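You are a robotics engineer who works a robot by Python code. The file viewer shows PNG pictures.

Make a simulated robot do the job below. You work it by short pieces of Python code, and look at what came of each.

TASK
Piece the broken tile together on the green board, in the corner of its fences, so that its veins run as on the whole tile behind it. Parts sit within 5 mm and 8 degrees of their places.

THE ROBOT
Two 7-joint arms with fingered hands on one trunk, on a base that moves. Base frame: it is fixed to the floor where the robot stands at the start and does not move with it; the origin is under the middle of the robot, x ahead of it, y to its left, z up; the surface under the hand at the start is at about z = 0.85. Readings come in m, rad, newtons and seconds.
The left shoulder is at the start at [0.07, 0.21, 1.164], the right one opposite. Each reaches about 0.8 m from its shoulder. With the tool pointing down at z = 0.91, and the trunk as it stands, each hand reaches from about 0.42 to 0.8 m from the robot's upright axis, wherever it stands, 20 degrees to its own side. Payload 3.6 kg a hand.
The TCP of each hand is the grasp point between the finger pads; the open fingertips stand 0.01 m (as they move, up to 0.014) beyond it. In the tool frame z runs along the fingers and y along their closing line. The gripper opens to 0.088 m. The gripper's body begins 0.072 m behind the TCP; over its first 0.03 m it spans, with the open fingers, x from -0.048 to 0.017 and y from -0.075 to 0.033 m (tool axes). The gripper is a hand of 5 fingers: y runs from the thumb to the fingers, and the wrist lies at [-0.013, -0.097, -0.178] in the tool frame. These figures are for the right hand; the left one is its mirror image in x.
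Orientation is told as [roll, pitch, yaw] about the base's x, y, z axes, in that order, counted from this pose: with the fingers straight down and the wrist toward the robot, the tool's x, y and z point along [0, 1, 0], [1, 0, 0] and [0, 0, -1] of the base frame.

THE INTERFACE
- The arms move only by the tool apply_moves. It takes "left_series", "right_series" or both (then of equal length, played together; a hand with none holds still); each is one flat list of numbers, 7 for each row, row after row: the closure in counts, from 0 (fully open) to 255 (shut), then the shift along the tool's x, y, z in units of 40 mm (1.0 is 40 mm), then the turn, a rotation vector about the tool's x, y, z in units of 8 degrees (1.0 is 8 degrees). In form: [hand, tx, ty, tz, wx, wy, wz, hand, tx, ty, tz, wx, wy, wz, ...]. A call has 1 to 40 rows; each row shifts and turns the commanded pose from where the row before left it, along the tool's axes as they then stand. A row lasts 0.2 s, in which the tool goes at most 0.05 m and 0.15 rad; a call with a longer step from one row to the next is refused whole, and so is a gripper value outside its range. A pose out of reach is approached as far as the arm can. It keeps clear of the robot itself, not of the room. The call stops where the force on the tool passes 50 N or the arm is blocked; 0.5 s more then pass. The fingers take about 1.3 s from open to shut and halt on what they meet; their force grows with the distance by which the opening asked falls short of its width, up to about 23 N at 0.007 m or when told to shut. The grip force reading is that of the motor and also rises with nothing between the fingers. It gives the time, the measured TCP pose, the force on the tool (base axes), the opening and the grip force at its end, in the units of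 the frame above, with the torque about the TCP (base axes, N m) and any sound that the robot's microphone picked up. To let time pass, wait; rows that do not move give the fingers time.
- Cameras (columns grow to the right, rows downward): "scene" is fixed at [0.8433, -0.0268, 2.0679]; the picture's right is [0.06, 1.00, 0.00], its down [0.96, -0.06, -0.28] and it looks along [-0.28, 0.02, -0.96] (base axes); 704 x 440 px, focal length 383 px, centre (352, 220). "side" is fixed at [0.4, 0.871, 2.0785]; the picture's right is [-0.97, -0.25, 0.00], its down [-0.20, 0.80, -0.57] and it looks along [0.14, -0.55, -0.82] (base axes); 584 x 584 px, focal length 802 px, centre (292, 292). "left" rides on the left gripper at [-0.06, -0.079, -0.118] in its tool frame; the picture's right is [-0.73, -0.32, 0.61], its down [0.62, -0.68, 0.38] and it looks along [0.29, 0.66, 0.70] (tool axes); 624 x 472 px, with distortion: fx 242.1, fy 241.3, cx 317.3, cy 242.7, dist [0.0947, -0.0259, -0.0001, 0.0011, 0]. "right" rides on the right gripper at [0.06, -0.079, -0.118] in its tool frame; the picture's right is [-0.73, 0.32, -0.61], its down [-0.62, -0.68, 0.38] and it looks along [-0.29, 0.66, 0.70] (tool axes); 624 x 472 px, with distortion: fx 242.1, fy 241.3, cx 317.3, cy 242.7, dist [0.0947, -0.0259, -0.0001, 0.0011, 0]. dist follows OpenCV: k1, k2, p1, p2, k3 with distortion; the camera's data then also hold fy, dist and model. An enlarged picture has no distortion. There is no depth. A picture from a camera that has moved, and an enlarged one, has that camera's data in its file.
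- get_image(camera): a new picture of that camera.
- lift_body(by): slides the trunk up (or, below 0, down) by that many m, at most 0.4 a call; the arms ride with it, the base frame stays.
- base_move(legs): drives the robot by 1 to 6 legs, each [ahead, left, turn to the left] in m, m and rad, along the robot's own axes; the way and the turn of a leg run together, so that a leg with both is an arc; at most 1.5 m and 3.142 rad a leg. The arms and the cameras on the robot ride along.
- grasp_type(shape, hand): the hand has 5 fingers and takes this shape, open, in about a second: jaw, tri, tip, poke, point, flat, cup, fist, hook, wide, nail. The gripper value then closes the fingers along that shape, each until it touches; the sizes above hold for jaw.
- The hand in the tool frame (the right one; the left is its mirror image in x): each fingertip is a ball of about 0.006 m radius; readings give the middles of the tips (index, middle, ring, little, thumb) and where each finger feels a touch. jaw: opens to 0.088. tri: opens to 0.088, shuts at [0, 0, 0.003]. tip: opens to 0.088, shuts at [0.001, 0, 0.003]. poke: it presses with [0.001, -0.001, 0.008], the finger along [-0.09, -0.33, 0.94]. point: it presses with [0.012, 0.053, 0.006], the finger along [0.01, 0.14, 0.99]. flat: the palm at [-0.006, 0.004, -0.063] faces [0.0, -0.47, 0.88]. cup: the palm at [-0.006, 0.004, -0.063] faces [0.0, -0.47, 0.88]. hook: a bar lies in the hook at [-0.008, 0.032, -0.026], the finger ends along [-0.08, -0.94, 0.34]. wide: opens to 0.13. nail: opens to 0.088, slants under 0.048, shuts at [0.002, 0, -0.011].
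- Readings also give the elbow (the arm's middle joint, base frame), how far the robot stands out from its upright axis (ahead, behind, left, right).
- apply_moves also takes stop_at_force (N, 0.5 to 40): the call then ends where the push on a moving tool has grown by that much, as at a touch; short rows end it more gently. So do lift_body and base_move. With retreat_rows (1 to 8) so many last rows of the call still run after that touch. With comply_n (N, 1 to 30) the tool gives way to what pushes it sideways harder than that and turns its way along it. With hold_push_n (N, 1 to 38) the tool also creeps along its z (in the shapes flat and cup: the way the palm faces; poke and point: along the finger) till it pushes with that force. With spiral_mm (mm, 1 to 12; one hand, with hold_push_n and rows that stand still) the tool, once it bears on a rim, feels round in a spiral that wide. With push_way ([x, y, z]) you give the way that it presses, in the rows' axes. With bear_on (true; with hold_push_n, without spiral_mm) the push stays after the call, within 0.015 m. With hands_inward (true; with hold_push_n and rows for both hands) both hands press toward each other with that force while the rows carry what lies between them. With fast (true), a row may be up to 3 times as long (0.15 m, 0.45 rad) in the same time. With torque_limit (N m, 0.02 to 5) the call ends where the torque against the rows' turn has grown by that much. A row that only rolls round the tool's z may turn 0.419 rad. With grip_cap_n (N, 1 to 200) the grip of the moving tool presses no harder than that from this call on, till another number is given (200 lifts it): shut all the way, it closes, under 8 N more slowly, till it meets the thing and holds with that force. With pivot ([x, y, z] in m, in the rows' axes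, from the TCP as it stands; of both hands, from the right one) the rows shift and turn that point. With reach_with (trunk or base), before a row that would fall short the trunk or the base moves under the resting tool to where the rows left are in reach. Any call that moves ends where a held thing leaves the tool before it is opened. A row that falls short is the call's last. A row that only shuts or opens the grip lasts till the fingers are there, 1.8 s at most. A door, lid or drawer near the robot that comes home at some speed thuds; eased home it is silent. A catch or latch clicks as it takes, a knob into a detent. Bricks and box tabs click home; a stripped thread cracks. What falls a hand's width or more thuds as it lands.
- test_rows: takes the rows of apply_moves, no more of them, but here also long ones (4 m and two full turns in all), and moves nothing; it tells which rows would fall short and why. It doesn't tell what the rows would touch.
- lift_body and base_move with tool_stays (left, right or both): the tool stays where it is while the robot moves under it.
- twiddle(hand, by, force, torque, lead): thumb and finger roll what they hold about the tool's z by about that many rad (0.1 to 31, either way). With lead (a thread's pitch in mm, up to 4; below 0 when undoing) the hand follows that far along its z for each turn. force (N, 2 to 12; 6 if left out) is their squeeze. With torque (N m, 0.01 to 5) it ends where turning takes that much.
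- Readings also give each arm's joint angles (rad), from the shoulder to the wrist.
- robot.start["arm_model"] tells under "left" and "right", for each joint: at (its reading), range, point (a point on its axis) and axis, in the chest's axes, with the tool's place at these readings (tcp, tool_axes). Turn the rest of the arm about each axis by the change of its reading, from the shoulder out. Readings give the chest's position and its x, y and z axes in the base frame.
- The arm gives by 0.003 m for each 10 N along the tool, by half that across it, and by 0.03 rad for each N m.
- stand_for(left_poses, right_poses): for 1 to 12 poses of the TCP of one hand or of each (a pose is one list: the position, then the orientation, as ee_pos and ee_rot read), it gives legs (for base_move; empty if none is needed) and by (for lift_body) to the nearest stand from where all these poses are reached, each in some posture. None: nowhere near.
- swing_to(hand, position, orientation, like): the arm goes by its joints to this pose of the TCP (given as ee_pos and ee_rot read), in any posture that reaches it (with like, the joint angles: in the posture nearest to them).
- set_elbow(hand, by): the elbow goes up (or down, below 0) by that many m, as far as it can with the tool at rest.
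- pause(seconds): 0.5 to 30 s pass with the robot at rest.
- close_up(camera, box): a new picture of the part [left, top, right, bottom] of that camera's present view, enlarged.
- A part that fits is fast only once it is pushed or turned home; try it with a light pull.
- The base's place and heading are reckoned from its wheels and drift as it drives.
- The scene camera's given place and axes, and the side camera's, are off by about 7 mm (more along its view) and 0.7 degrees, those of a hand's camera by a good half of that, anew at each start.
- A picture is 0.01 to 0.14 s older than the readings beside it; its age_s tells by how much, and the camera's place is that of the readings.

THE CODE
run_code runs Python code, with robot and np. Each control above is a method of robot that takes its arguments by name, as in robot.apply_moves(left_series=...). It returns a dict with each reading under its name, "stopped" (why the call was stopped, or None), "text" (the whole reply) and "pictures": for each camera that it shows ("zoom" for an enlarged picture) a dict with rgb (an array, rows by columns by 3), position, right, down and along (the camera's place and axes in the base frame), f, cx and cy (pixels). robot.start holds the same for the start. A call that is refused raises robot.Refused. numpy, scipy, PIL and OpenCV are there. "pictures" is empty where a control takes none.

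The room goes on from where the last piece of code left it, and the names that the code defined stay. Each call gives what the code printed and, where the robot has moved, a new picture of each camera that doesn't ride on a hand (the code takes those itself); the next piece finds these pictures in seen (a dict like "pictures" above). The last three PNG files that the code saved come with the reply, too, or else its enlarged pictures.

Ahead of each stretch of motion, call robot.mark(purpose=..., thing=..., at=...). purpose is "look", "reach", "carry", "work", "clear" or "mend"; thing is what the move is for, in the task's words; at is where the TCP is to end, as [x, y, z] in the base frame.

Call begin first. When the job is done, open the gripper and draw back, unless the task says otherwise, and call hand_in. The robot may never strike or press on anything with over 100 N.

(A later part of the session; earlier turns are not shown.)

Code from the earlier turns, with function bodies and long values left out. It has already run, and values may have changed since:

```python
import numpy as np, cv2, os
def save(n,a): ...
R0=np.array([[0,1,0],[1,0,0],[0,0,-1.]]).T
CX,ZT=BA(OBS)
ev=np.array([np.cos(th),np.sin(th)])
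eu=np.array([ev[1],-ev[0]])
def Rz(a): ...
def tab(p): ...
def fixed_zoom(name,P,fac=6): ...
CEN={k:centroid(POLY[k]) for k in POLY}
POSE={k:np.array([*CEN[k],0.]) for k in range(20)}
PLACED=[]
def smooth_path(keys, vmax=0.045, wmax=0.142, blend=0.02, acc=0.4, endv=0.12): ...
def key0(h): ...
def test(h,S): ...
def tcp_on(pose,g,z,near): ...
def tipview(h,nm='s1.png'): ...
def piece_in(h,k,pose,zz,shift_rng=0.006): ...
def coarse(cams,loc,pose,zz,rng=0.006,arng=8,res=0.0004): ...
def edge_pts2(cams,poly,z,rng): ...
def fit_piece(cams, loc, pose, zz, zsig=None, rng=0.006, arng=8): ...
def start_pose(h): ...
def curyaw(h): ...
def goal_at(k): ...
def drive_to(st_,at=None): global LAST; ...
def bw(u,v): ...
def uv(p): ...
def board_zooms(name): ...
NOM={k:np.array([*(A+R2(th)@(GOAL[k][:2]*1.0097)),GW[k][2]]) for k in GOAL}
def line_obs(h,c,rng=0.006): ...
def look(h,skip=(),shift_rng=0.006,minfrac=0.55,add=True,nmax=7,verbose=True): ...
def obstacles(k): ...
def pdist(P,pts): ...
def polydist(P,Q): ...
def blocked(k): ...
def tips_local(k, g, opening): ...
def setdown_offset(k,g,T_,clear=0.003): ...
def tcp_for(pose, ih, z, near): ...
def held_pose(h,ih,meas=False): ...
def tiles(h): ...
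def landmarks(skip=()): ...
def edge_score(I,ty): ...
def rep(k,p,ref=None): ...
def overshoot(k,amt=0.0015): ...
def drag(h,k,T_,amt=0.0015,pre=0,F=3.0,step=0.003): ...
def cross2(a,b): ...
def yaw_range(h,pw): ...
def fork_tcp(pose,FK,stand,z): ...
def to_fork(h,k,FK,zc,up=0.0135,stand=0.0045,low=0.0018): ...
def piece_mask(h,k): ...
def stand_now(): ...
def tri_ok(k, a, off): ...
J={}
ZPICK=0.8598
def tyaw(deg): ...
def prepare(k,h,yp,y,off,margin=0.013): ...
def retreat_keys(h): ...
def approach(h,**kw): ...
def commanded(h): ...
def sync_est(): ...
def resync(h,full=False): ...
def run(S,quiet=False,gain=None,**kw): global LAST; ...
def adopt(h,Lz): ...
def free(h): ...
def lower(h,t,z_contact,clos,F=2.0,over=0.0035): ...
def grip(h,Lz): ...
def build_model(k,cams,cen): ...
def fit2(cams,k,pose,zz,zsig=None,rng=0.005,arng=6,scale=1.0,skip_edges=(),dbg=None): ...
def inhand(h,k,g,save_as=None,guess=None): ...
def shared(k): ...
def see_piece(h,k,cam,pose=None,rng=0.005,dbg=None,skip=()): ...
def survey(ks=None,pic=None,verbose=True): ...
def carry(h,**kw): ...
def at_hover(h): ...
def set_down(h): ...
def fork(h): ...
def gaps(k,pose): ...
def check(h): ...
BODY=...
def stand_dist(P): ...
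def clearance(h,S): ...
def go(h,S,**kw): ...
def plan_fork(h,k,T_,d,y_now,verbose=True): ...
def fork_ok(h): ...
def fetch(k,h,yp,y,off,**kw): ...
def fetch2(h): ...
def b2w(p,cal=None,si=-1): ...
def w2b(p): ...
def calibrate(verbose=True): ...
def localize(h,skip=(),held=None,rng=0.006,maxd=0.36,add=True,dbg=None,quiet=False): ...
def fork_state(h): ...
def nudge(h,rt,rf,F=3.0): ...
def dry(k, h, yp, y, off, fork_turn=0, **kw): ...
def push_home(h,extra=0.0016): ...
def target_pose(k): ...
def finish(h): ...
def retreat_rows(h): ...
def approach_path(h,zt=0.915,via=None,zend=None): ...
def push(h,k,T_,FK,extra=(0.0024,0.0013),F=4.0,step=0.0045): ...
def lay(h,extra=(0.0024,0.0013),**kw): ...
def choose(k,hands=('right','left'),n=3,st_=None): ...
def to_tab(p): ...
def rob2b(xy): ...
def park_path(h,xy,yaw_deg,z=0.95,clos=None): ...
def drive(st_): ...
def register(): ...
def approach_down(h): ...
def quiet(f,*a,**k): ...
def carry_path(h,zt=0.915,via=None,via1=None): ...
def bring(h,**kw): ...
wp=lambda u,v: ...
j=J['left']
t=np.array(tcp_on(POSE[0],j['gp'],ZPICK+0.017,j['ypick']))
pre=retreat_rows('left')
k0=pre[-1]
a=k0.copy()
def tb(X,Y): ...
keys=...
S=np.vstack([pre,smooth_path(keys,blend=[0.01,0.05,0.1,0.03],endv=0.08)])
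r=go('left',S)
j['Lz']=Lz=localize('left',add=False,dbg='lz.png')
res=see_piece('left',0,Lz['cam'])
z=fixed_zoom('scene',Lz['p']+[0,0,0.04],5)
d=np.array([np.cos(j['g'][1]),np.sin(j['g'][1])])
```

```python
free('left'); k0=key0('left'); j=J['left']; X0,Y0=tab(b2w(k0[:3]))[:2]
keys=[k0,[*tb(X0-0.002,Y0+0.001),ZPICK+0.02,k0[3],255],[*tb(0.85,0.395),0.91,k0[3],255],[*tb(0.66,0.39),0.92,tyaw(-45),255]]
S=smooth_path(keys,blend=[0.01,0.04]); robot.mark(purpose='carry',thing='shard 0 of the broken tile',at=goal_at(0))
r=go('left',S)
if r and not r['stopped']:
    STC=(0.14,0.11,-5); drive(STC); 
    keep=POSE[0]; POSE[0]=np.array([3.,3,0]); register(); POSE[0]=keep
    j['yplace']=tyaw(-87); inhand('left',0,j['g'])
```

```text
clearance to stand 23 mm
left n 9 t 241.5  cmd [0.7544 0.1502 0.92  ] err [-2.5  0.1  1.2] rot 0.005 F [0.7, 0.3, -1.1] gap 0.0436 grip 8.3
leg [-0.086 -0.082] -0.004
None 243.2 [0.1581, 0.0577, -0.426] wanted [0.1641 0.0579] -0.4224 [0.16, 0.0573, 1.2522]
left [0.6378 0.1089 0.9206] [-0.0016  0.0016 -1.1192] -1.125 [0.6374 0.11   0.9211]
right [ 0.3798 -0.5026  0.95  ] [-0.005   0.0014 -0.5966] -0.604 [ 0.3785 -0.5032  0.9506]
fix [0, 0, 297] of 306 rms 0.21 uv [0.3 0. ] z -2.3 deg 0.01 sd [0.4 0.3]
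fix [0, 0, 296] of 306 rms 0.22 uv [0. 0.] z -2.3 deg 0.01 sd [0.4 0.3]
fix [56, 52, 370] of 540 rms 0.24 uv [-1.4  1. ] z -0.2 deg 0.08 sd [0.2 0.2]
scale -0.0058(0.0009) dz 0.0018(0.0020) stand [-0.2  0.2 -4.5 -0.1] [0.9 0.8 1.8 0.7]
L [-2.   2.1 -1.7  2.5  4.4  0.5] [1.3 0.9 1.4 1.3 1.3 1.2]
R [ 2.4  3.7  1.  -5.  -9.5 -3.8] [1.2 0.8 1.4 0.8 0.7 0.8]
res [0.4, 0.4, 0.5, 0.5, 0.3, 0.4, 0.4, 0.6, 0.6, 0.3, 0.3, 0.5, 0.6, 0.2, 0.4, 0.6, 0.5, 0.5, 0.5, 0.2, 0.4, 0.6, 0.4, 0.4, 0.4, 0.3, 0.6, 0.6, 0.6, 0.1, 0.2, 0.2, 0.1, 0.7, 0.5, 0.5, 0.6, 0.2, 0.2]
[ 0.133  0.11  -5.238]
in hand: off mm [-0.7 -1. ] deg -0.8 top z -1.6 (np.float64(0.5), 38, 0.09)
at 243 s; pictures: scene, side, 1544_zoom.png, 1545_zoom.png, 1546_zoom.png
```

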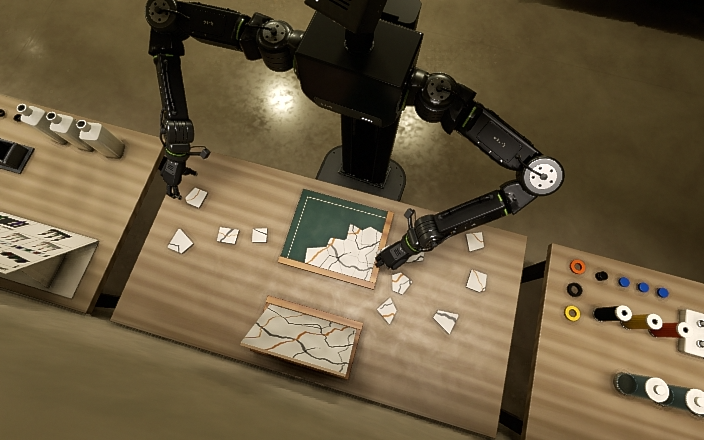

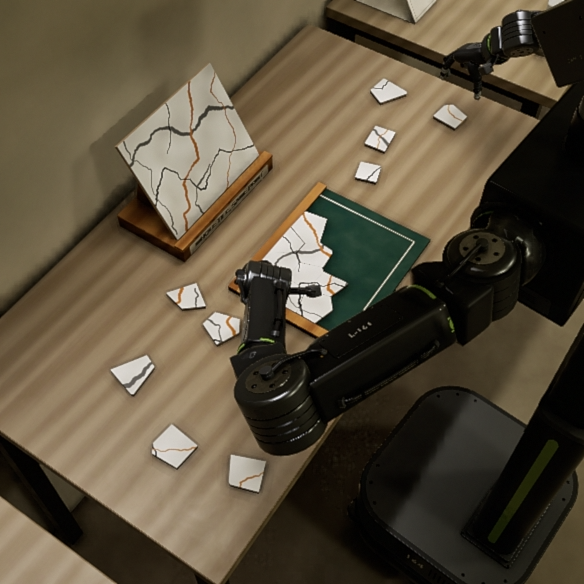

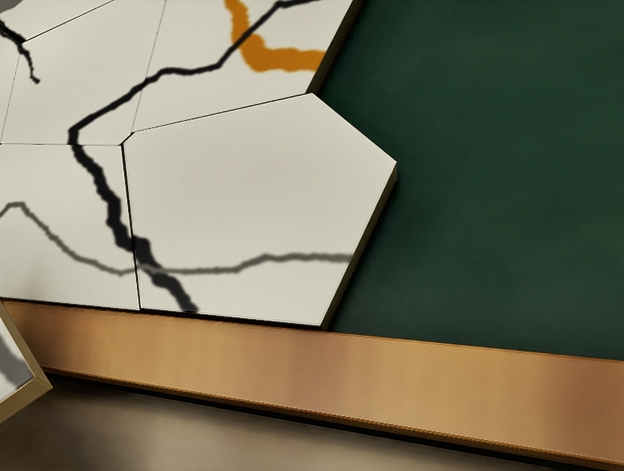

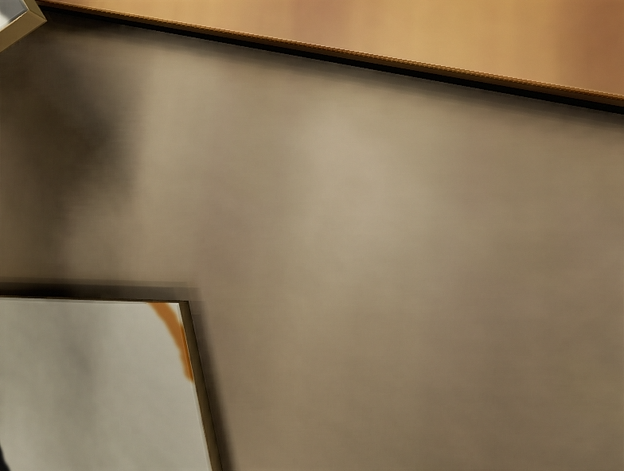

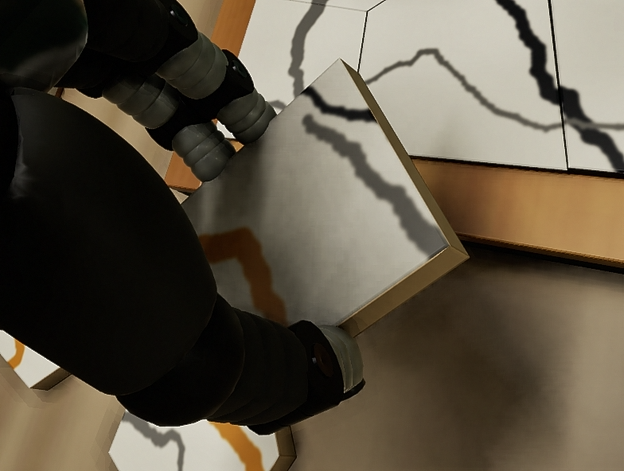

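```python
def bring(h,**kw):
    Lz=carry(h,**kw)
    if Lz is None or Lz['sd'].max()>0.001 or np.linalg.norm(Lz['e'][:2])>0.006: print('check the fix'); return None
    return set_down(h) and fork(h)
EXT={'right':(0.0024,0.0013),'left':(0.0013,0.002)}
def lay(h,extra=None,**kw):
    if bring(h,**kw) and fork_ok(h): return push_home(h,extra or EXT[h])
    print('halted')
lay('left')
```

```text
target du -0.4 dv -1.1 deg -0.0 offset uv [19.7  3.7]
left n 9 t 245.5  cmd [ 0.5211 -0.0491  0.8836] err [ 0.8  2.5 -3. ] rot 0.005 F [0.4, -0.3, -0.8] gap 0.0437 grip 8.2
[1.356, 0.764, -1.99, 2.049, 1.169, -0.515, -0.04]
in hand: off mm [-1.3 -1.2] deg -0.9 top z -1.1 (np.float64(0.43), 33, 0.08)
slip since pick [-0.9  0. ] -0.8
fix [140, 0, 50] of 243 rms 0.2 uv [-2.5  1.7] z -2.8 deg 0.1 sd [0.7 0.1]
left n 10 t 247.8 stopped in row 9 (left hand): the force on the tool changed by as much cmd [ 0.5223 -0.0527  0.8678] err [ 0.4 -2.5  0.7] rot 0.007 F [0.3, 0.9, 0.0] gap 0.0443 grip 8.0
in hand: off mm [-0.8 -1.6] deg -0.1 top z -1.6 (np.float64(0.47), 43, 0.05)
fix [138, 0, 47] of 239 rms 0.17 uv [1.9 0.1] z 0.3 deg -0.21 sd [0.7 0.1]
set down du 2.1 dv -0.1 deg 0.8
fork thumb on 7 fingers on 13 turn 42 gap 35.7 weights 0.27 0.98 tq -0.4 clr 18.5 margin 29 cost 1.5
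left n 15 t 252.0  cmd [ 0.4907 -0.0669  0.8693] err [-1.1 -0.1  0.1] rot 0.002 F [-0.7, -0.3, -0.6] gap 0.0361 grip 0.0
touch None
fix [160, 1, 126] of 311 rms 0.22 uv [-0.1  0.6] z -0.7 deg 0.13 sd [0.2 0.1]
height over touch 0.5 shard ('du -0.4 dv -0.5 deg -0.4', (np.float64(0.3), 30, 0.08))
left n 10 t 255.3  cmd [ 0.5093 -0.0424  0.8693] err [-2.1  0.7  0.3] rot 0.005 F [-2.6, -0.4, 0.1] gap 0.0366 grip 0.0
touch [None, [0.01, 0.0208, 0.0024], None, None, [0.0029, -0.0217, 0.0025]]
fix [190, 15, 112] of 343 rms 0.29 uv [ 0.3 -0.1] z -1.0 deg 0.38 sd [0.3 0.1]
home? du -0.5 dv -0.2 deg -0.1 | nominal du -1.0 dv -1.3 deg -0.1 (np.float64(0.38), 29, 0.07) {9: (-0.4, -0.3), 11: (0.0, -0.0), 16: (-1.6, -2.0)}
pads [4.9 4.6 4.7 4.1]
at 255 s; pictures: scene, side, lz.png, ih.png
```

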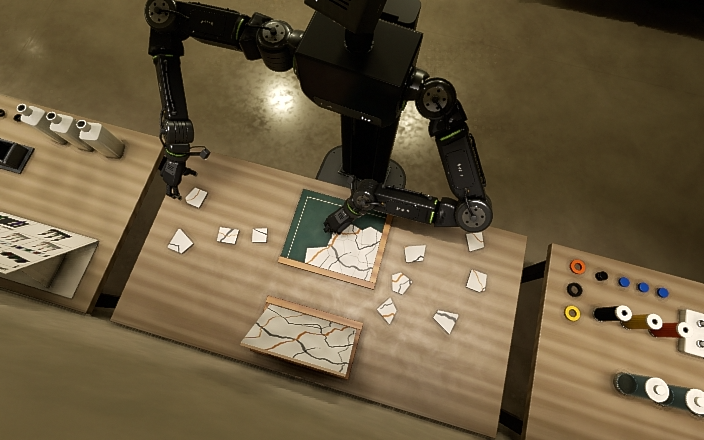

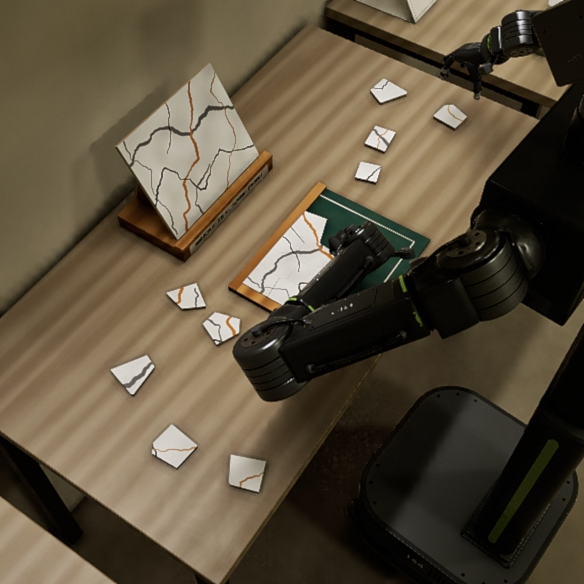

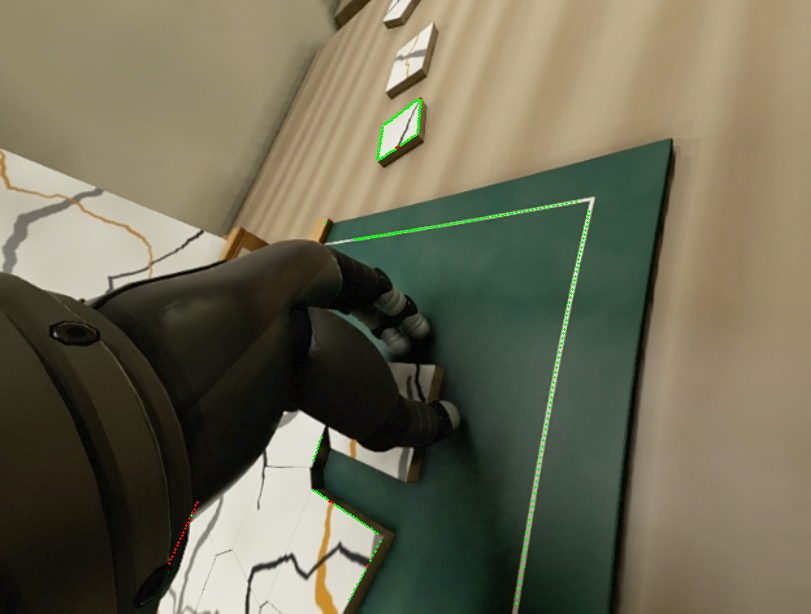

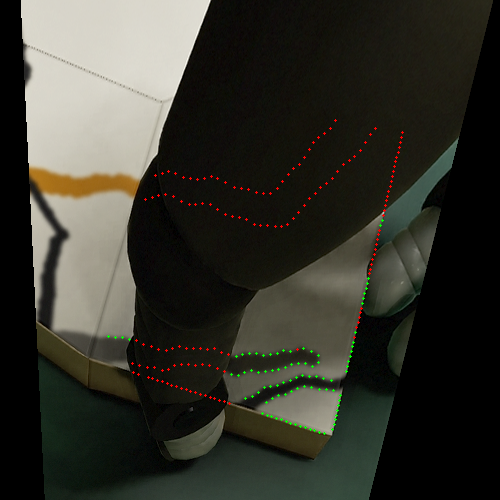

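```python
finish('left')
print(PLACED.keys() if hasattr(PLACED,'keys') else PLACED)
```

```text
[19, 17, 12, 10, 11, 16, 5, 9, 1, 0]
at 255 s; pictures: none, as the robot has not moved
```

```python
choose(3,hands=('left',),n=4)
print(dry(3,'left',-40,-186,0,fork_turn=125))
print(dry(3,'left',65,-81,0,fork_turn=20))
print(key0('left'))
```

```text
3 19.4 ('left', -40, -186, 0, 47, True, (174, 0, 8.9, 0.0154, 0.0484, 'near', 5))
   3 9.0 ('left', 65, -81, 0, 19, True, (99, 0, 12.0, 0.0182, 0.0488, 'left', 6))
(9, 'every row is in reach')
(9, 'every row is in reach')
[np.float64(0.509282988124256), np.float64(-0.04235400955785079), np.float64(0.8693399999999999), np.float64(-1.1103059463536333), np.float64(151.60620580333068)]
at 255 s; pictures: scene, side
```

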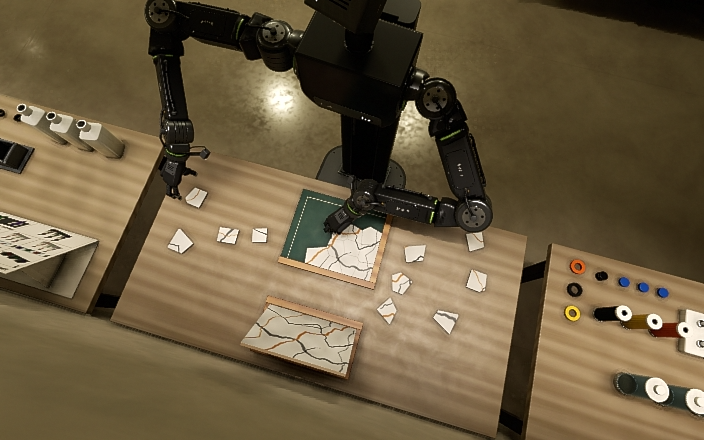

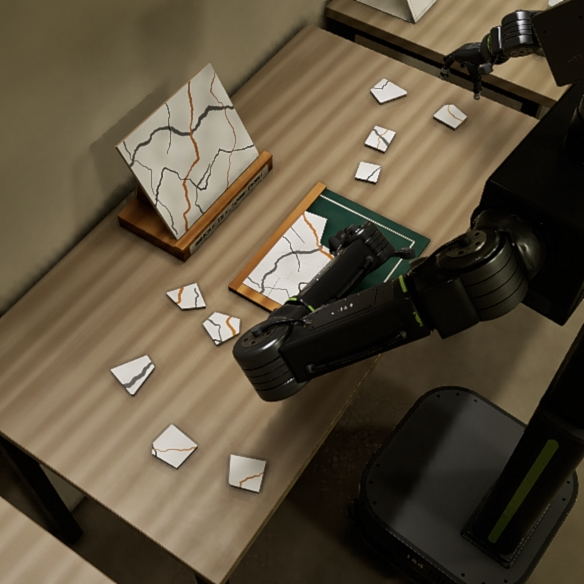

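```python
prepare(3,'left',-40,-186,0)
S=approach_path('left'); print(len(S),test('left',S),clearance('left',S))
print(np.round([[*tab(s[:2]),s[2],np.degrees(s[3])] for s in S],3))
for k in [3,6,7,2,8,4,13,15,18,14]: print(k,tab(POSE[k][:2]).round(3),tab(NOM[k][:2]).round(3))
```

```text
shard 3 width 48.4 clearance at pick 24 mm
14 every row is in reach 0.015625659792266128
[[  0.492   0.127   0.87  -63.616]
 [  0.491   0.125   0.874 -63.616]
 [  0.49    0.124   0.883 -63.616]
 [  0.492   0.127   0.897 -63.579]
 [  0.512   0.148   0.906 -63.249]
 [  0.541   0.177   0.913 -62.713]
 [  0.57    0.208   0.915 -62.075]
 [  0.599   0.239   0.915 -61.408]
 [  0.629   0.27    0.915 -60.742]
 [  0.658   0.3     0.915 -60.084]
 [  0.685   0.328   0.909 -59.585]
 [  0.703   0.347   0.898 -59.372]
 [  0.713   0.358   0.886 -59.282]
 [  0.713   0.358   0.876 -59.281]]
3 [0.712 0.356] [0.451 0.255]
6 [0.621 0.374] [0.458 0.204]
7 [0.516 0.396] [0.451 0.147]
2 [0.691 0.535] [0.563 0.084]
8 [0.424 0.575] [0.619 0.036]
4 [0.549 0.604] [0.454 0.085]
13 [ 0.687 -0.338] [0.512 0.094]
15 [ 0.624 -0.199] [0.562 0.033]
18 [ 0.531 -0.346] [0.501 0.035]
14 [ 0.595 -0.101] [0.45  0.032]
at 255 s; pictures: scene, side
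```

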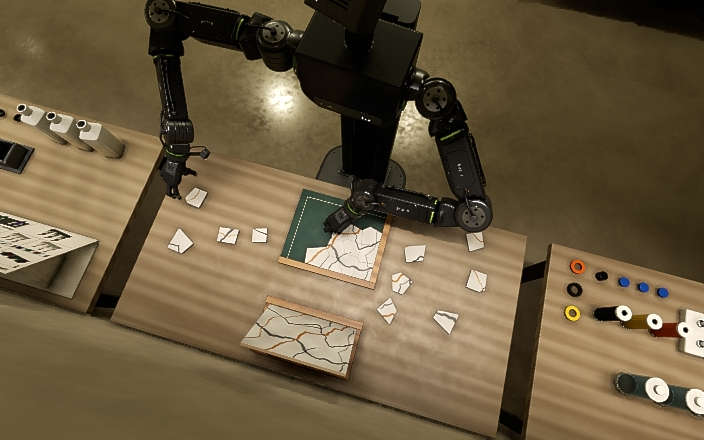

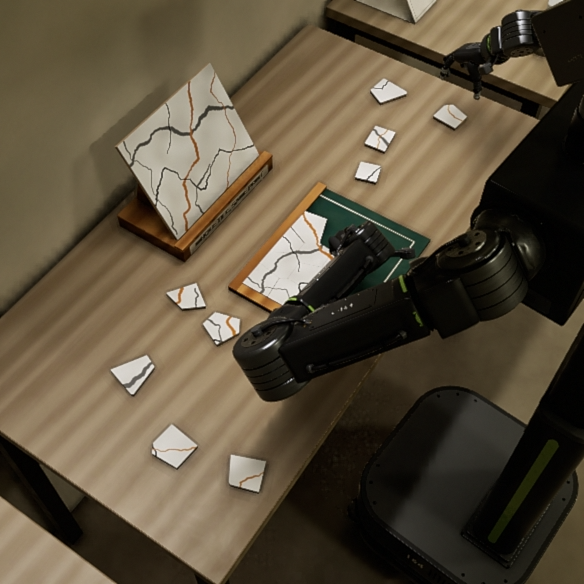

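```python
print(np.round(BODY,3))
Bd=BODY[:,:3]*[-1,1,1]
for s_ in S[-6:]:
    P=b2w(s_[:3]+Bd@(Rz(s_[3])@R0).T); d=stand_dist(P)-BODY[:,3]; i=d.argmin(); print(i,round(d[i],3),tab(P[i]).round(3))
for yp in (-40,140,65,-115):
    t=tcp_on(POSE[3],J['left']['gp'],ZPICK,tyaw(yp)); print(yp,clearance('left',[np.array([*t,0])]))
```

```text
[[ 0.     0.045 -0.01   0.014]
 [ 0.    -0.045 -0.01   0.014]
 [ 0.     0.04  -0.05   0.025]
 [-0.035  0.02  -0.055  0.022]
 [ 0.     0.    -0.085  0.035]
 [-0.03  -0.01  -0.09   0.03 ]
 [ 0.    -0.05  -0.07   0.025]
 [-0.013 -0.055 -0.125  0.045]
 [-0.013 -0.097 -0.178  0.062]
 [ 0.062 -0.085 -0.125  0.026]]
0 0.088 [0.662 0.239 0.926]
0 0.059 [0.692 0.27  0.926]
0 0.032 [0.718 0.297 0.921]
0 0.016 [0.737 0.317 0.91 ]
0 0.017 [0.747 0.327 0.897]
2 0.016 [0.743 0.33  0.927]
-40 0.01096758264214067
140 0.01096758264214067
65 0.01096758264214067
-115 0.01096758264214067
at 255 s; pictures: none, as the robot has not moved
```

```python
r=fetch(3,'left',-40,-186,0,via=-0.018*ev-0.022*eu)
print(r)
```

```text
shard 3 width 48.4 clearance at pick 24 mm
clearance to stand 16 mm
left n 14 t 259.5  cmd [0.7918 0.1002 0.8758] err [ 0.2  2.  -1. ] rot 0.005 F [0.1, 0.2, -0.6] gap 0.0626 grip 0.1
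[1.215, 1.031, -1.7, 1.461, 1.597, -0.485, -0.267]
5 du 0.4 dv -0.2 deg -0.3 moved 0.2 scene (np.float64(1.0), 67, 0.07)
9 du -0.4 dv -1.6 deg 0.0 moved 0.4 scene (np.float64(1.0), 69, 0.05)
1 du -0.9 dv 0.9 deg -1.1 moved 0.1 scene (np.float64(1.0), 70, 0.12)
0 du -1.0 dv -1.3 deg 0.0 moved 0.1 scene (np.float64(1.0), 82, 0.11)
fix [0, 0, 170] of 181 rms 0.21 uv [-2.4  1.2] z -0.3 deg -0.06 sd [0.2 0.2]
shard to pick ('du 0.0 dv -0.0 deg -0.0', (np.float64(0.75), 80, 0.1))
left n 10 t 262.1 stopped in row 10 (left hand): the force on the tool changed by as muc cmd [0.7931 0.0973 0.8602] err [-0.6  1.2 -0.5] rot 0.005 F [0.5, 0.7, 0.5] gap 0.0631 grip 0.1
left n 1 t 263.5  cmd [0.7931 0.0973 0.8602] err [-1.3  0.  -0.5] rot 0.005 F [1.1, -0.4, 0.3] gap 0.0449 grip 7.6
[[-0.0076, 0.0235, 0.0038], [0.0077, 0.0233, 0.0063], None, None, [-0.002, -0.027, 0.0033]]
in hand: off mm [-2.   1.3] deg 0.4 top z -1.2 (np.float64(0.54), 48, 0.09)
(array([-0.00130133,  0.00127593,  1.04570444]), np.float64(-0.0011784431294407), np.float64(0.54), 48)
at 264 s; pictures: scene, side, b.png, ih.png
```

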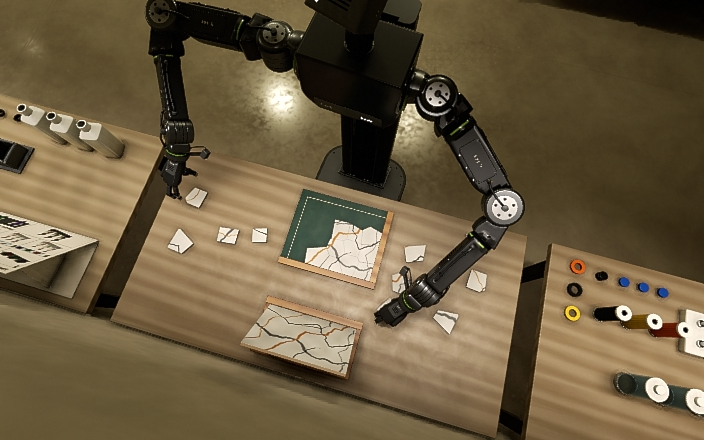

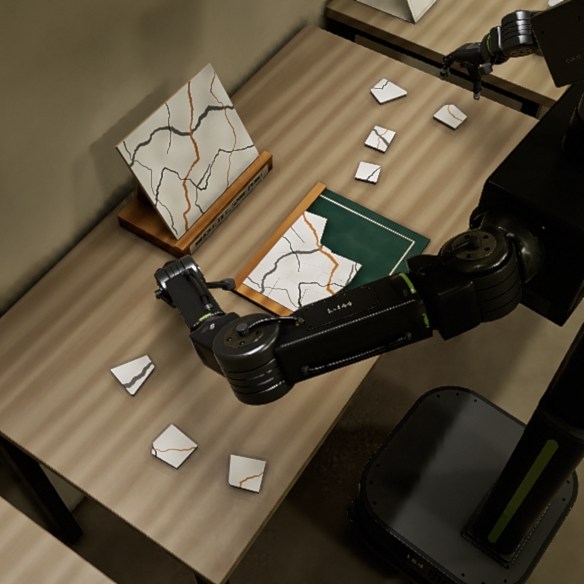

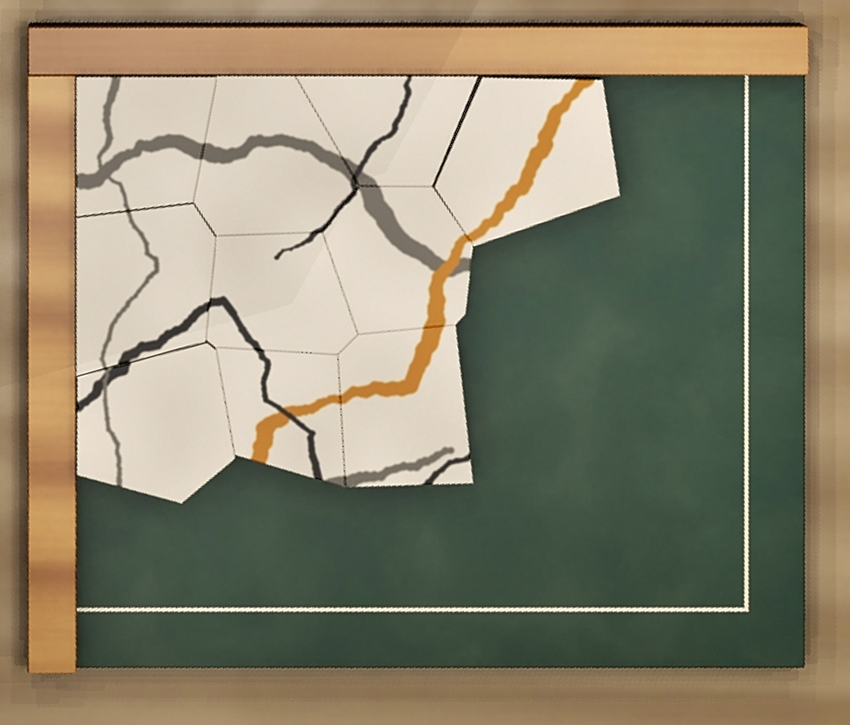

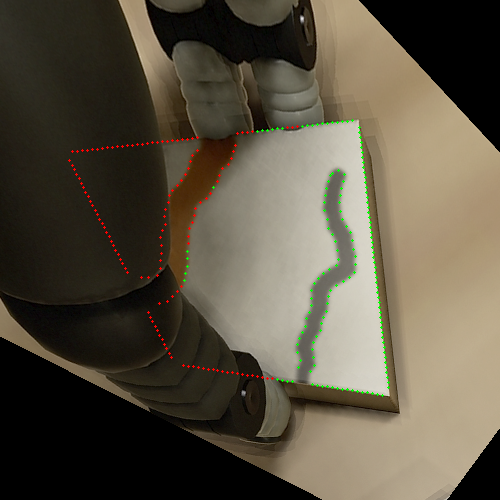

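```python
S=carry_path('left'); print(len(S),test('left',S),clearance('left',S))
print(np.round([[*tab(s[:2]),s[2],np.degrees(s[3]),clearance('left',[s])] for s in S],3))
```

```text
target du -0.2 dv -0.7 deg -0.1 offset uv [ 3.8 20.7]
22 every row is in reach 0.012804776235995984
[[ 7.16000e-01  3.56000e-01  8.75000e-01 -5.92990e+01  1.30000e-02]
 [ 7.04000e-01  3.51000e-01  8.95000e-01 -6.38920e+01  1.90000e-02]
 [ 6.86000e-01  3.45000e-01  9.06000e-01 -7.16720e+01  3.70000e-02]
 [ 6.70000e-01  3.39000e-01  9.11000e-01 -7.95170e+01  5.80000e-02]
 [ 6.56000e-01  3.34000e-01  9.13000e-01 -8.73610e+01  7.30000e-02]
 [ 6.42000e-01  3.29000e-01  9.15000e-01 -9.52050e+01  8.30000e-02]
 [ 6.28000e-01  3.24000e-01  9.15000e-01 -1.03049e+02  9.40000e-02]
 [ 6.15000e-01  3.19000e-01  9.15000e-01 -1.10893e+02  1.08000e-01]
 [ 6.02000e-01  3.14000e-01  9.15000e-01 -1.18737e+02  1.22000e-01]
 [ 5.89000e-01  3.10000e-01  9.15000e-01 -1.26582e+02  1.37000e-01]
 [ 5.75000e-01  3.05000e-01  9.15000e-01 -1.34426e+02  1.54000e-01]
 [ 5.62000e-01  3.00000e-01  9.15000e-01 -1.42270e+02  1.66000e-01]
 [ 5.49000e-01  2.95000e-01  9.15000e-01 -1.50114e+02  1.71000e-01]
 [ 5.36000e-01  2.91000e-01  9.15000e-01 -1.57958e+02  1.77000e-01]
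 [ 5.22000e-01  2.86000e-01  9.15000e-01 -1.65803e+02  1.79000e-01]
 [ 5.09000e-01  2.81000e-01  9.15000e-01 -1.73647e+02  1.83000e-01]
 [ 4.95000e-01  2.76000e-01  9.14000e-01 -1.81491e+02  1.90000e-01]
 [ 4.80000e-01  2.70000e-01  9.13000e-01 -1.89335e+02  1.98000e-01]
 [ 4.63000e-01  2.64000e-01  9.10000e-01 -1.96593e+02  2.09000e-01]
 [ 4.45000e-01  2.58000e-01  9.04000e-01 -2.02071e+02  2.20000e-01]
 [ 4.30000e-01  2.52000e-01  8.94000e-01 -2.05500e+02  2.26000e-01]
 [ 4.30000e-01  2.52000e-01  8.84000e-01 -2.05643e+02  2.21000e-01]]
at 264 s; pictures: scene, side
```

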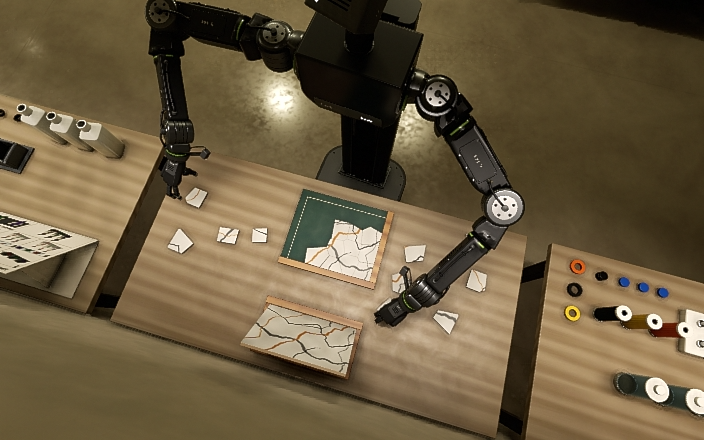

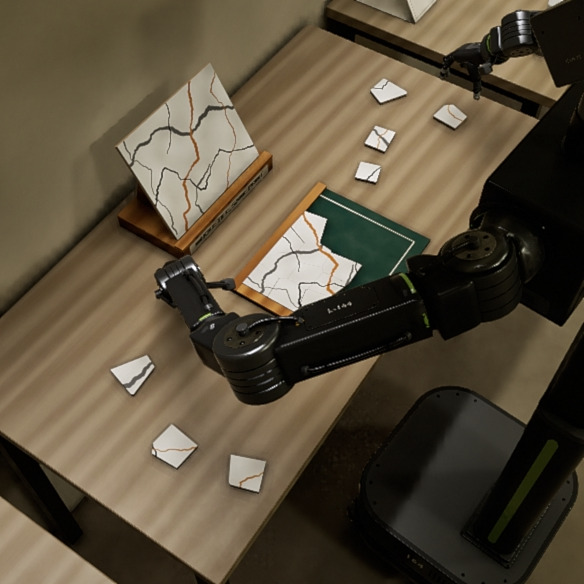

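```python
r=lay('left')
```

```text
clearance to stand 13 mm
left n 22 t 268.5  cmd [0.489  0.0949 0.8836] err [ 0.4  0.5 -1.4] rot 0.004 F [0.3, -0.2, -0.9] gap 0.043 grip 8.5
[1.515, 0.703, -2.182, 2.016, 1.894, -1.229, -2.039]
in hand: off mm [-1.7  1.3] deg 0.1 top z -1.5 (np.float64(0.42), 23, 0.11)
slip since pick [ 0.3 -0. ] -0.2
fix [77, 33, 66] of 193 rms 0.3 uv [-1.9 -0.2] z -1.7 deg 0.35 sd [0.2 0.3]
left n 9 t 270.6 stopped in row 8 (left hand): the force on the tool changed by as much cmd [0.4881 0.0931 0.867 ] err [-0.5 -1.   1.6] rot 0.003 F [0.6, 0.1, 1.7] gap 0.043 grip 7.7
in hand: off mm [-2.3  0.7] deg 1.6 top z -1.2 (np.float64(0.48), 33, 0.1)
fix [75, 33, 51] of 188 rms 0.33 uv [1.2 0.3] z 0.7 deg 0.23 sd [0.3 0.3]
set down du 0.8 dv -0.1 deg 1.5
fork thumb on 6 fingers on near turn -20 gap 35.5 weights 0.23 1.06 tq 0.3 clr 7.4 margin 28 cost 1.4
left n 12 t 274.6  cmd [0.4667 0.0736 0.8685] err [-1.3 -0.6 -0.4] rot 0.006 F [0.1, -0.5, 1.5] gap 0.0358 grip 0.0
touch None
fix [35, 33, 18] of 138 rms 0.28 uv [-0.4  0.2] z -0.4 deg 0.19 sd [0.4 0.3]
height over touch 0.4 shard ('du 0.1 dv -0.6 deg -0.3', (np.float64(0.83), 84, 0.12))
left n 9 t 276.8  cmd [0.4964 0.0774 0.8685] err [-0.6 -1.4  0. ] rot 0.004 F [-2.2, -0.7, -0.1] gap 0.0361 grip 0.1
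touch [[-0.0084, 0.0199, 0.0038], None, None, None, None]
fix [41, 8, 73] of 164 rms 0.39 uv [ 0.7 -0.1] z -0.7 deg 0.24 sd [0.4 0.3]
home? du 0.2 dv -0.5 deg 0.1 | nominal du -0.0 dv -1.2 deg 0.0 (np.float64(0.75), 62, 0.13) {'left': (0.3, 0.2), 5: (-0.1, -0.3)}
pads [5.  4.5 5.3 4. ]
at 277 s; pictures: scene, side, lz.png, ih.png
```

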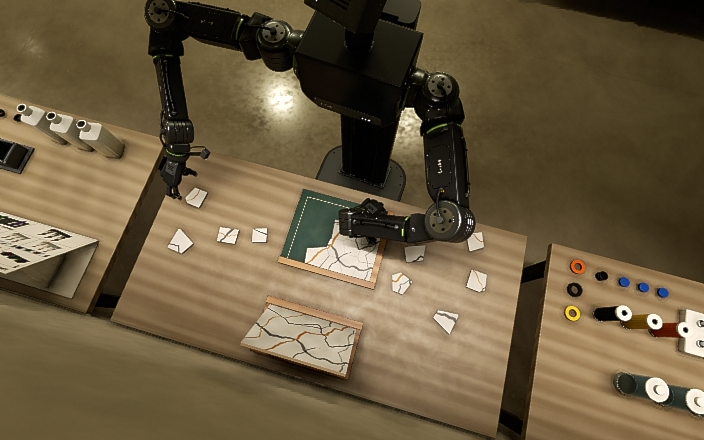

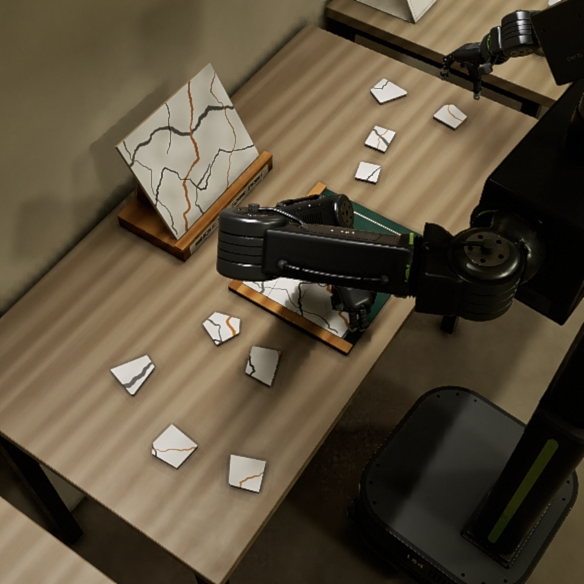

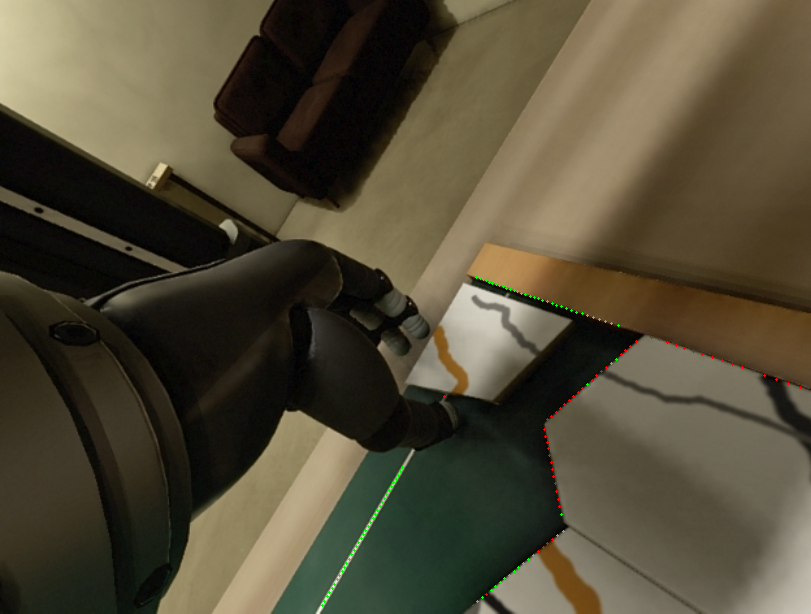

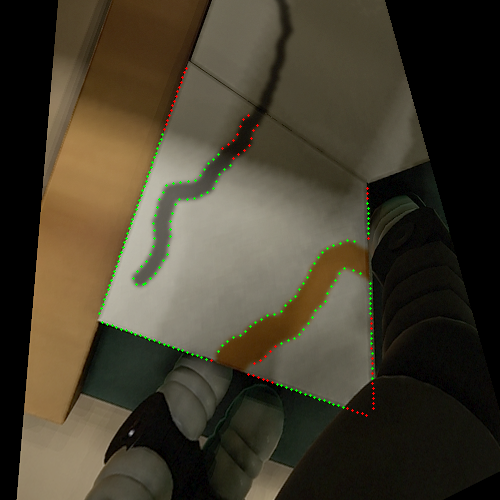

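```python
finish('left')
choose(6,hands=('left',),n=4)
print(dry(6,'left',-15,-189,0,fork_turn=-20))
prepare(6,'left',-15,-189,0); S=approach_path('left'); print(len(S),test('left',S),clearance('left',S))
```

```text
6 13.3 ('left', -15, -189, 0, 46, True, (171, 0, 9.1, 0.0106, 0.0583, 'near', 9))
   6 -28.6 ('left', 48, -126, 0, -1, True, (54, 0, 18.3, 0.0085, 0.0594, 5, 7))
(11, 'every row is in reach')
shard 6 width 58.3 clearance at pick 24 mm
30 every row is in reach 0.09455944618844711
at 277 s; pictures: scene, side
```

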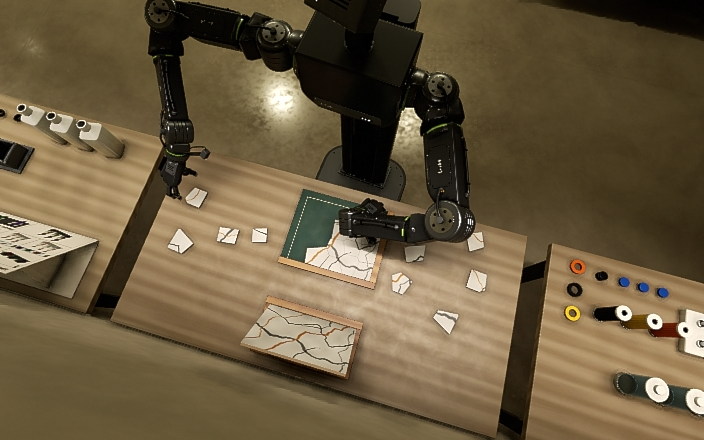

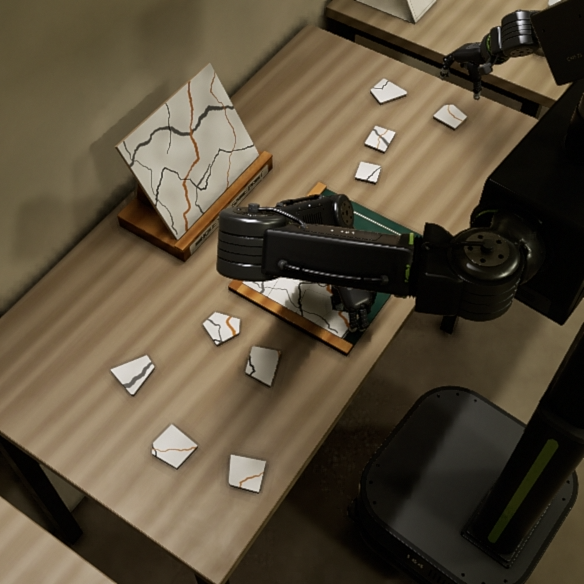

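```python
r=fetch(6,'left',-15,-189,0)
print(r)
if r is not None:
    S=carry_path('left'); print(len(S),test('left',S),clearance('left',S))
```

```text
shard 6 width 58.3 clearance at pick 24 mm
left n 30 t 283.3  cmd [0.7131 0.1456 0.8758] err [-1.4  2.6  0.7] rot 0.003 F [0.0, -0.4, -0.4] gap 0.0727 grip 0.0
[1.326, 1.264, -1.958, 1.95, 0.562, -0.59, 1.101]
9 du -0.4 dv -1.6 deg 0.0 moved 0.0 scene (np.float64(1.0), 69, 0.05)
1 du -0.9 dv 0.9 deg -1.1 moved 0.0 scene (np.float64(1.0), 70, 0.12)
0 du -1.0 dv -1.3 deg 0.0 moved 0.0 scene (np.float64(1.0), 82, 0.11)
3 du 0.1 dv -1.0 deg -0.0 moved 0.2 scene (np.float64(1.0), 81, 0.1)
fix [0, 0, 230] of 279 rms 0.28 uv [-2.2  0.4] z 0.3 deg 0.06 sd [0.1 0.2]
shard to pick ('du 0.0 dv -0.1 deg 0.0', (np.float64(0.73), 81, 0.1))
left n 9 t 285.8 stopped in row 9 (left hand): the force on the tool changed by as much cmd [0.7132 0.1442 0.8591] err [-0.9  0.9  0.7] rot 0.002 F [-0.3, 0.3, 2.8] gap 0.0735 grip 0.1
left n 1 t 287.2  cmd [0.7132 0.1442 0.8591] err [-0.6  0.8  0.7] rot 0.002 F [-0.3, -0.2, 1.3] gap 0.0561 grip 7.8
[[-0.0083, 0.0319, 0.0044], [0.0076, 0.0302, 0.0064], None, None, [-0.0008, -0.0282, 0.0014]]
in hand: off mm [0.4 0.7] deg 0.1 top z -1.3 (np.float64(0.6), 64, 0.11)
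(array([-0.00160029,  0.00066378,  0.60783438]), np.float64(-0.0012652065500906007), np.float64(0.6), 64)
target du 0.1 dv -1.2 deg 0.1 offset uv [12.4 22.9]
25 every row is in reach 0.09315039281127777
at 287 s; pictures: scene, side, b.png, ih.png
```

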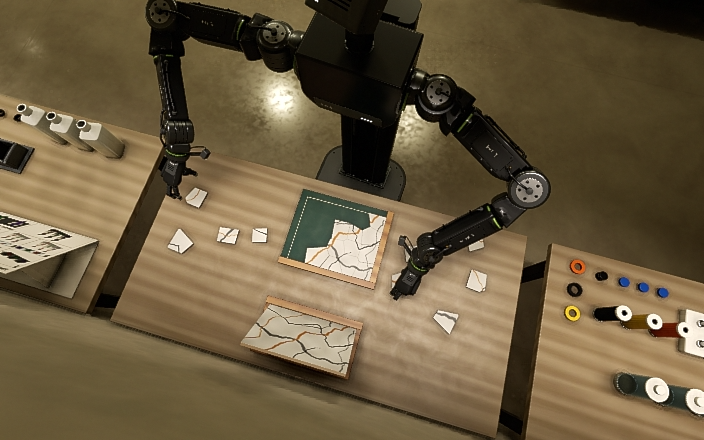

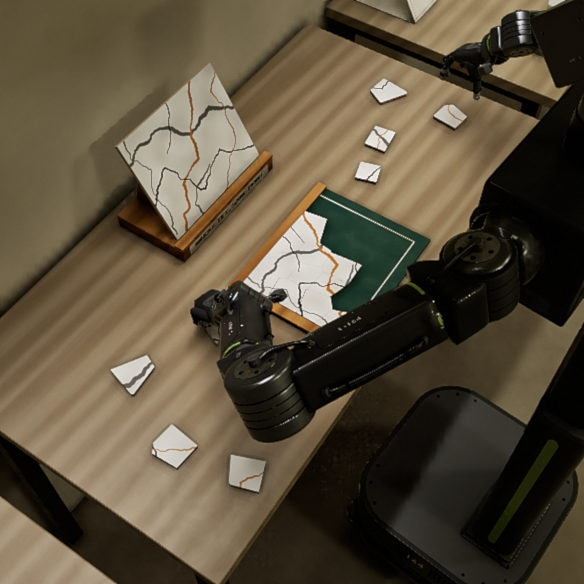

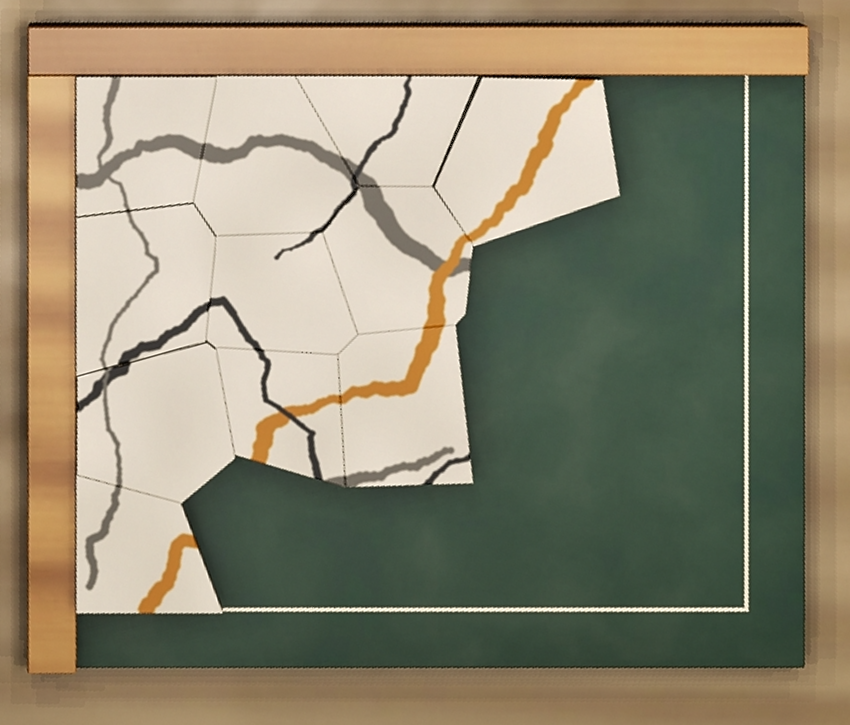

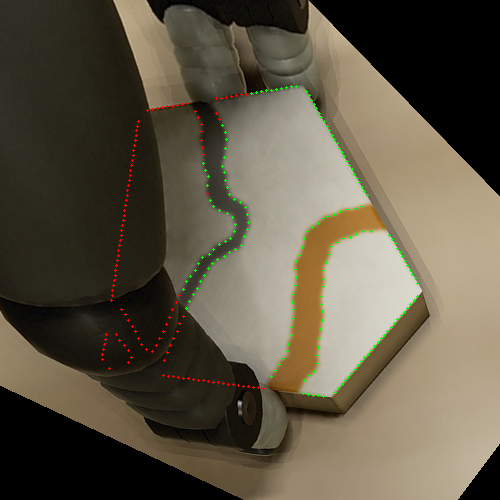

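```python
r=lay('left')
```

```text
left n 25 t 292.8  cmd [0.4748 0.0367 0.8836] err [-0.9 -1.3 -0.4] rot 0.002 F [0.4, 0.7, -0.5] gap 0.0535 grip 8.3
[1.496, 0.497, -2.135, 1.92, 1.958, -1.218, -1.991]
in hand: off mm [0.8 0.3] deg -0.2 top z -1.0 (np.float64(0.57), 58, 0.13)
slip since pick [ 0.3 -0.3] -0.3
fix [59, 5, 105] of 220 rms 0.25 uv [-1.3  0.4] z -0.4 deg 0.12 sd [0.2 0.2]
left n 9 t 295.1 stopped in row 9 (left hand): the force on the tool changed by as much cmd [0.4749 0.0354 0.8684] err [ 0.7  0.1 -0.6] rot 0.002 F [-0.3, -0.4, -0.7] gap 0.053 grip 8.3
in hand: off mm [ 0.8 -0.2] deg 0.8 top z -1.0 (np.float64(0.59), 61, 0.11)
fix [60, 5, 106] of 220 rms 0.26 uv [-1.1 -0.7] z -0.7 deg 0.25 sd [0.1 0.2]
set down du -2.1 dv -0.7 deg 1.0
fork thumb on 7 fingers on near turn -29 gap 29.8 weights 0.44 0.78 tq 0.1 clr 9.2 margin 17 cost 3.0
left n 13 t 298.9  cmd [0.4415 0.0238 0.8699] err [ 0.   0.4 -0.8] rot 0.003 F [-0.5, -0.1, 0.3] gap 0.0279 grip 0.0
touch None
fix [29, 5, 77] of 179 rms 0.35 uv [-0.4 -0.7] z -0.9 deg 0.19 sd [0.4 0.3]
height over touch 1.3 shard ('du 0.1 dv -0.4 deg -0.1', (np.float64(0.67), 71, 0.11))
left n 10 t 301.3  cmd [0.4725 0.0284 0.8699] err [ 0.  -0.7 -1.9] rot 0.003 F [0.2, -0.7, -0.4] gap 0.0285 grip 0.0
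touch [[-0.0102, 0.0165, 0.0029], None, None, None, None]
fix [30, 5, 101] of 180 rms 0.37 uv [0.6 0.3] z -1.3 deg 0.15 sd [0.3 0.3]
home? du 0.4 dv -0.2 deg -0.7 | nominal du 0.5 dv -1.4 deg -0.6 (np.float64(0.62), 47, 0.1) {3: (1.0, 1.5), 5: (-0.2, -0.1), 9: (0.4, 0.9)}
pads [5.  4.6 5.3 4.4]
at 301 s; pictures: scene, side, lz.png, ih.png
```

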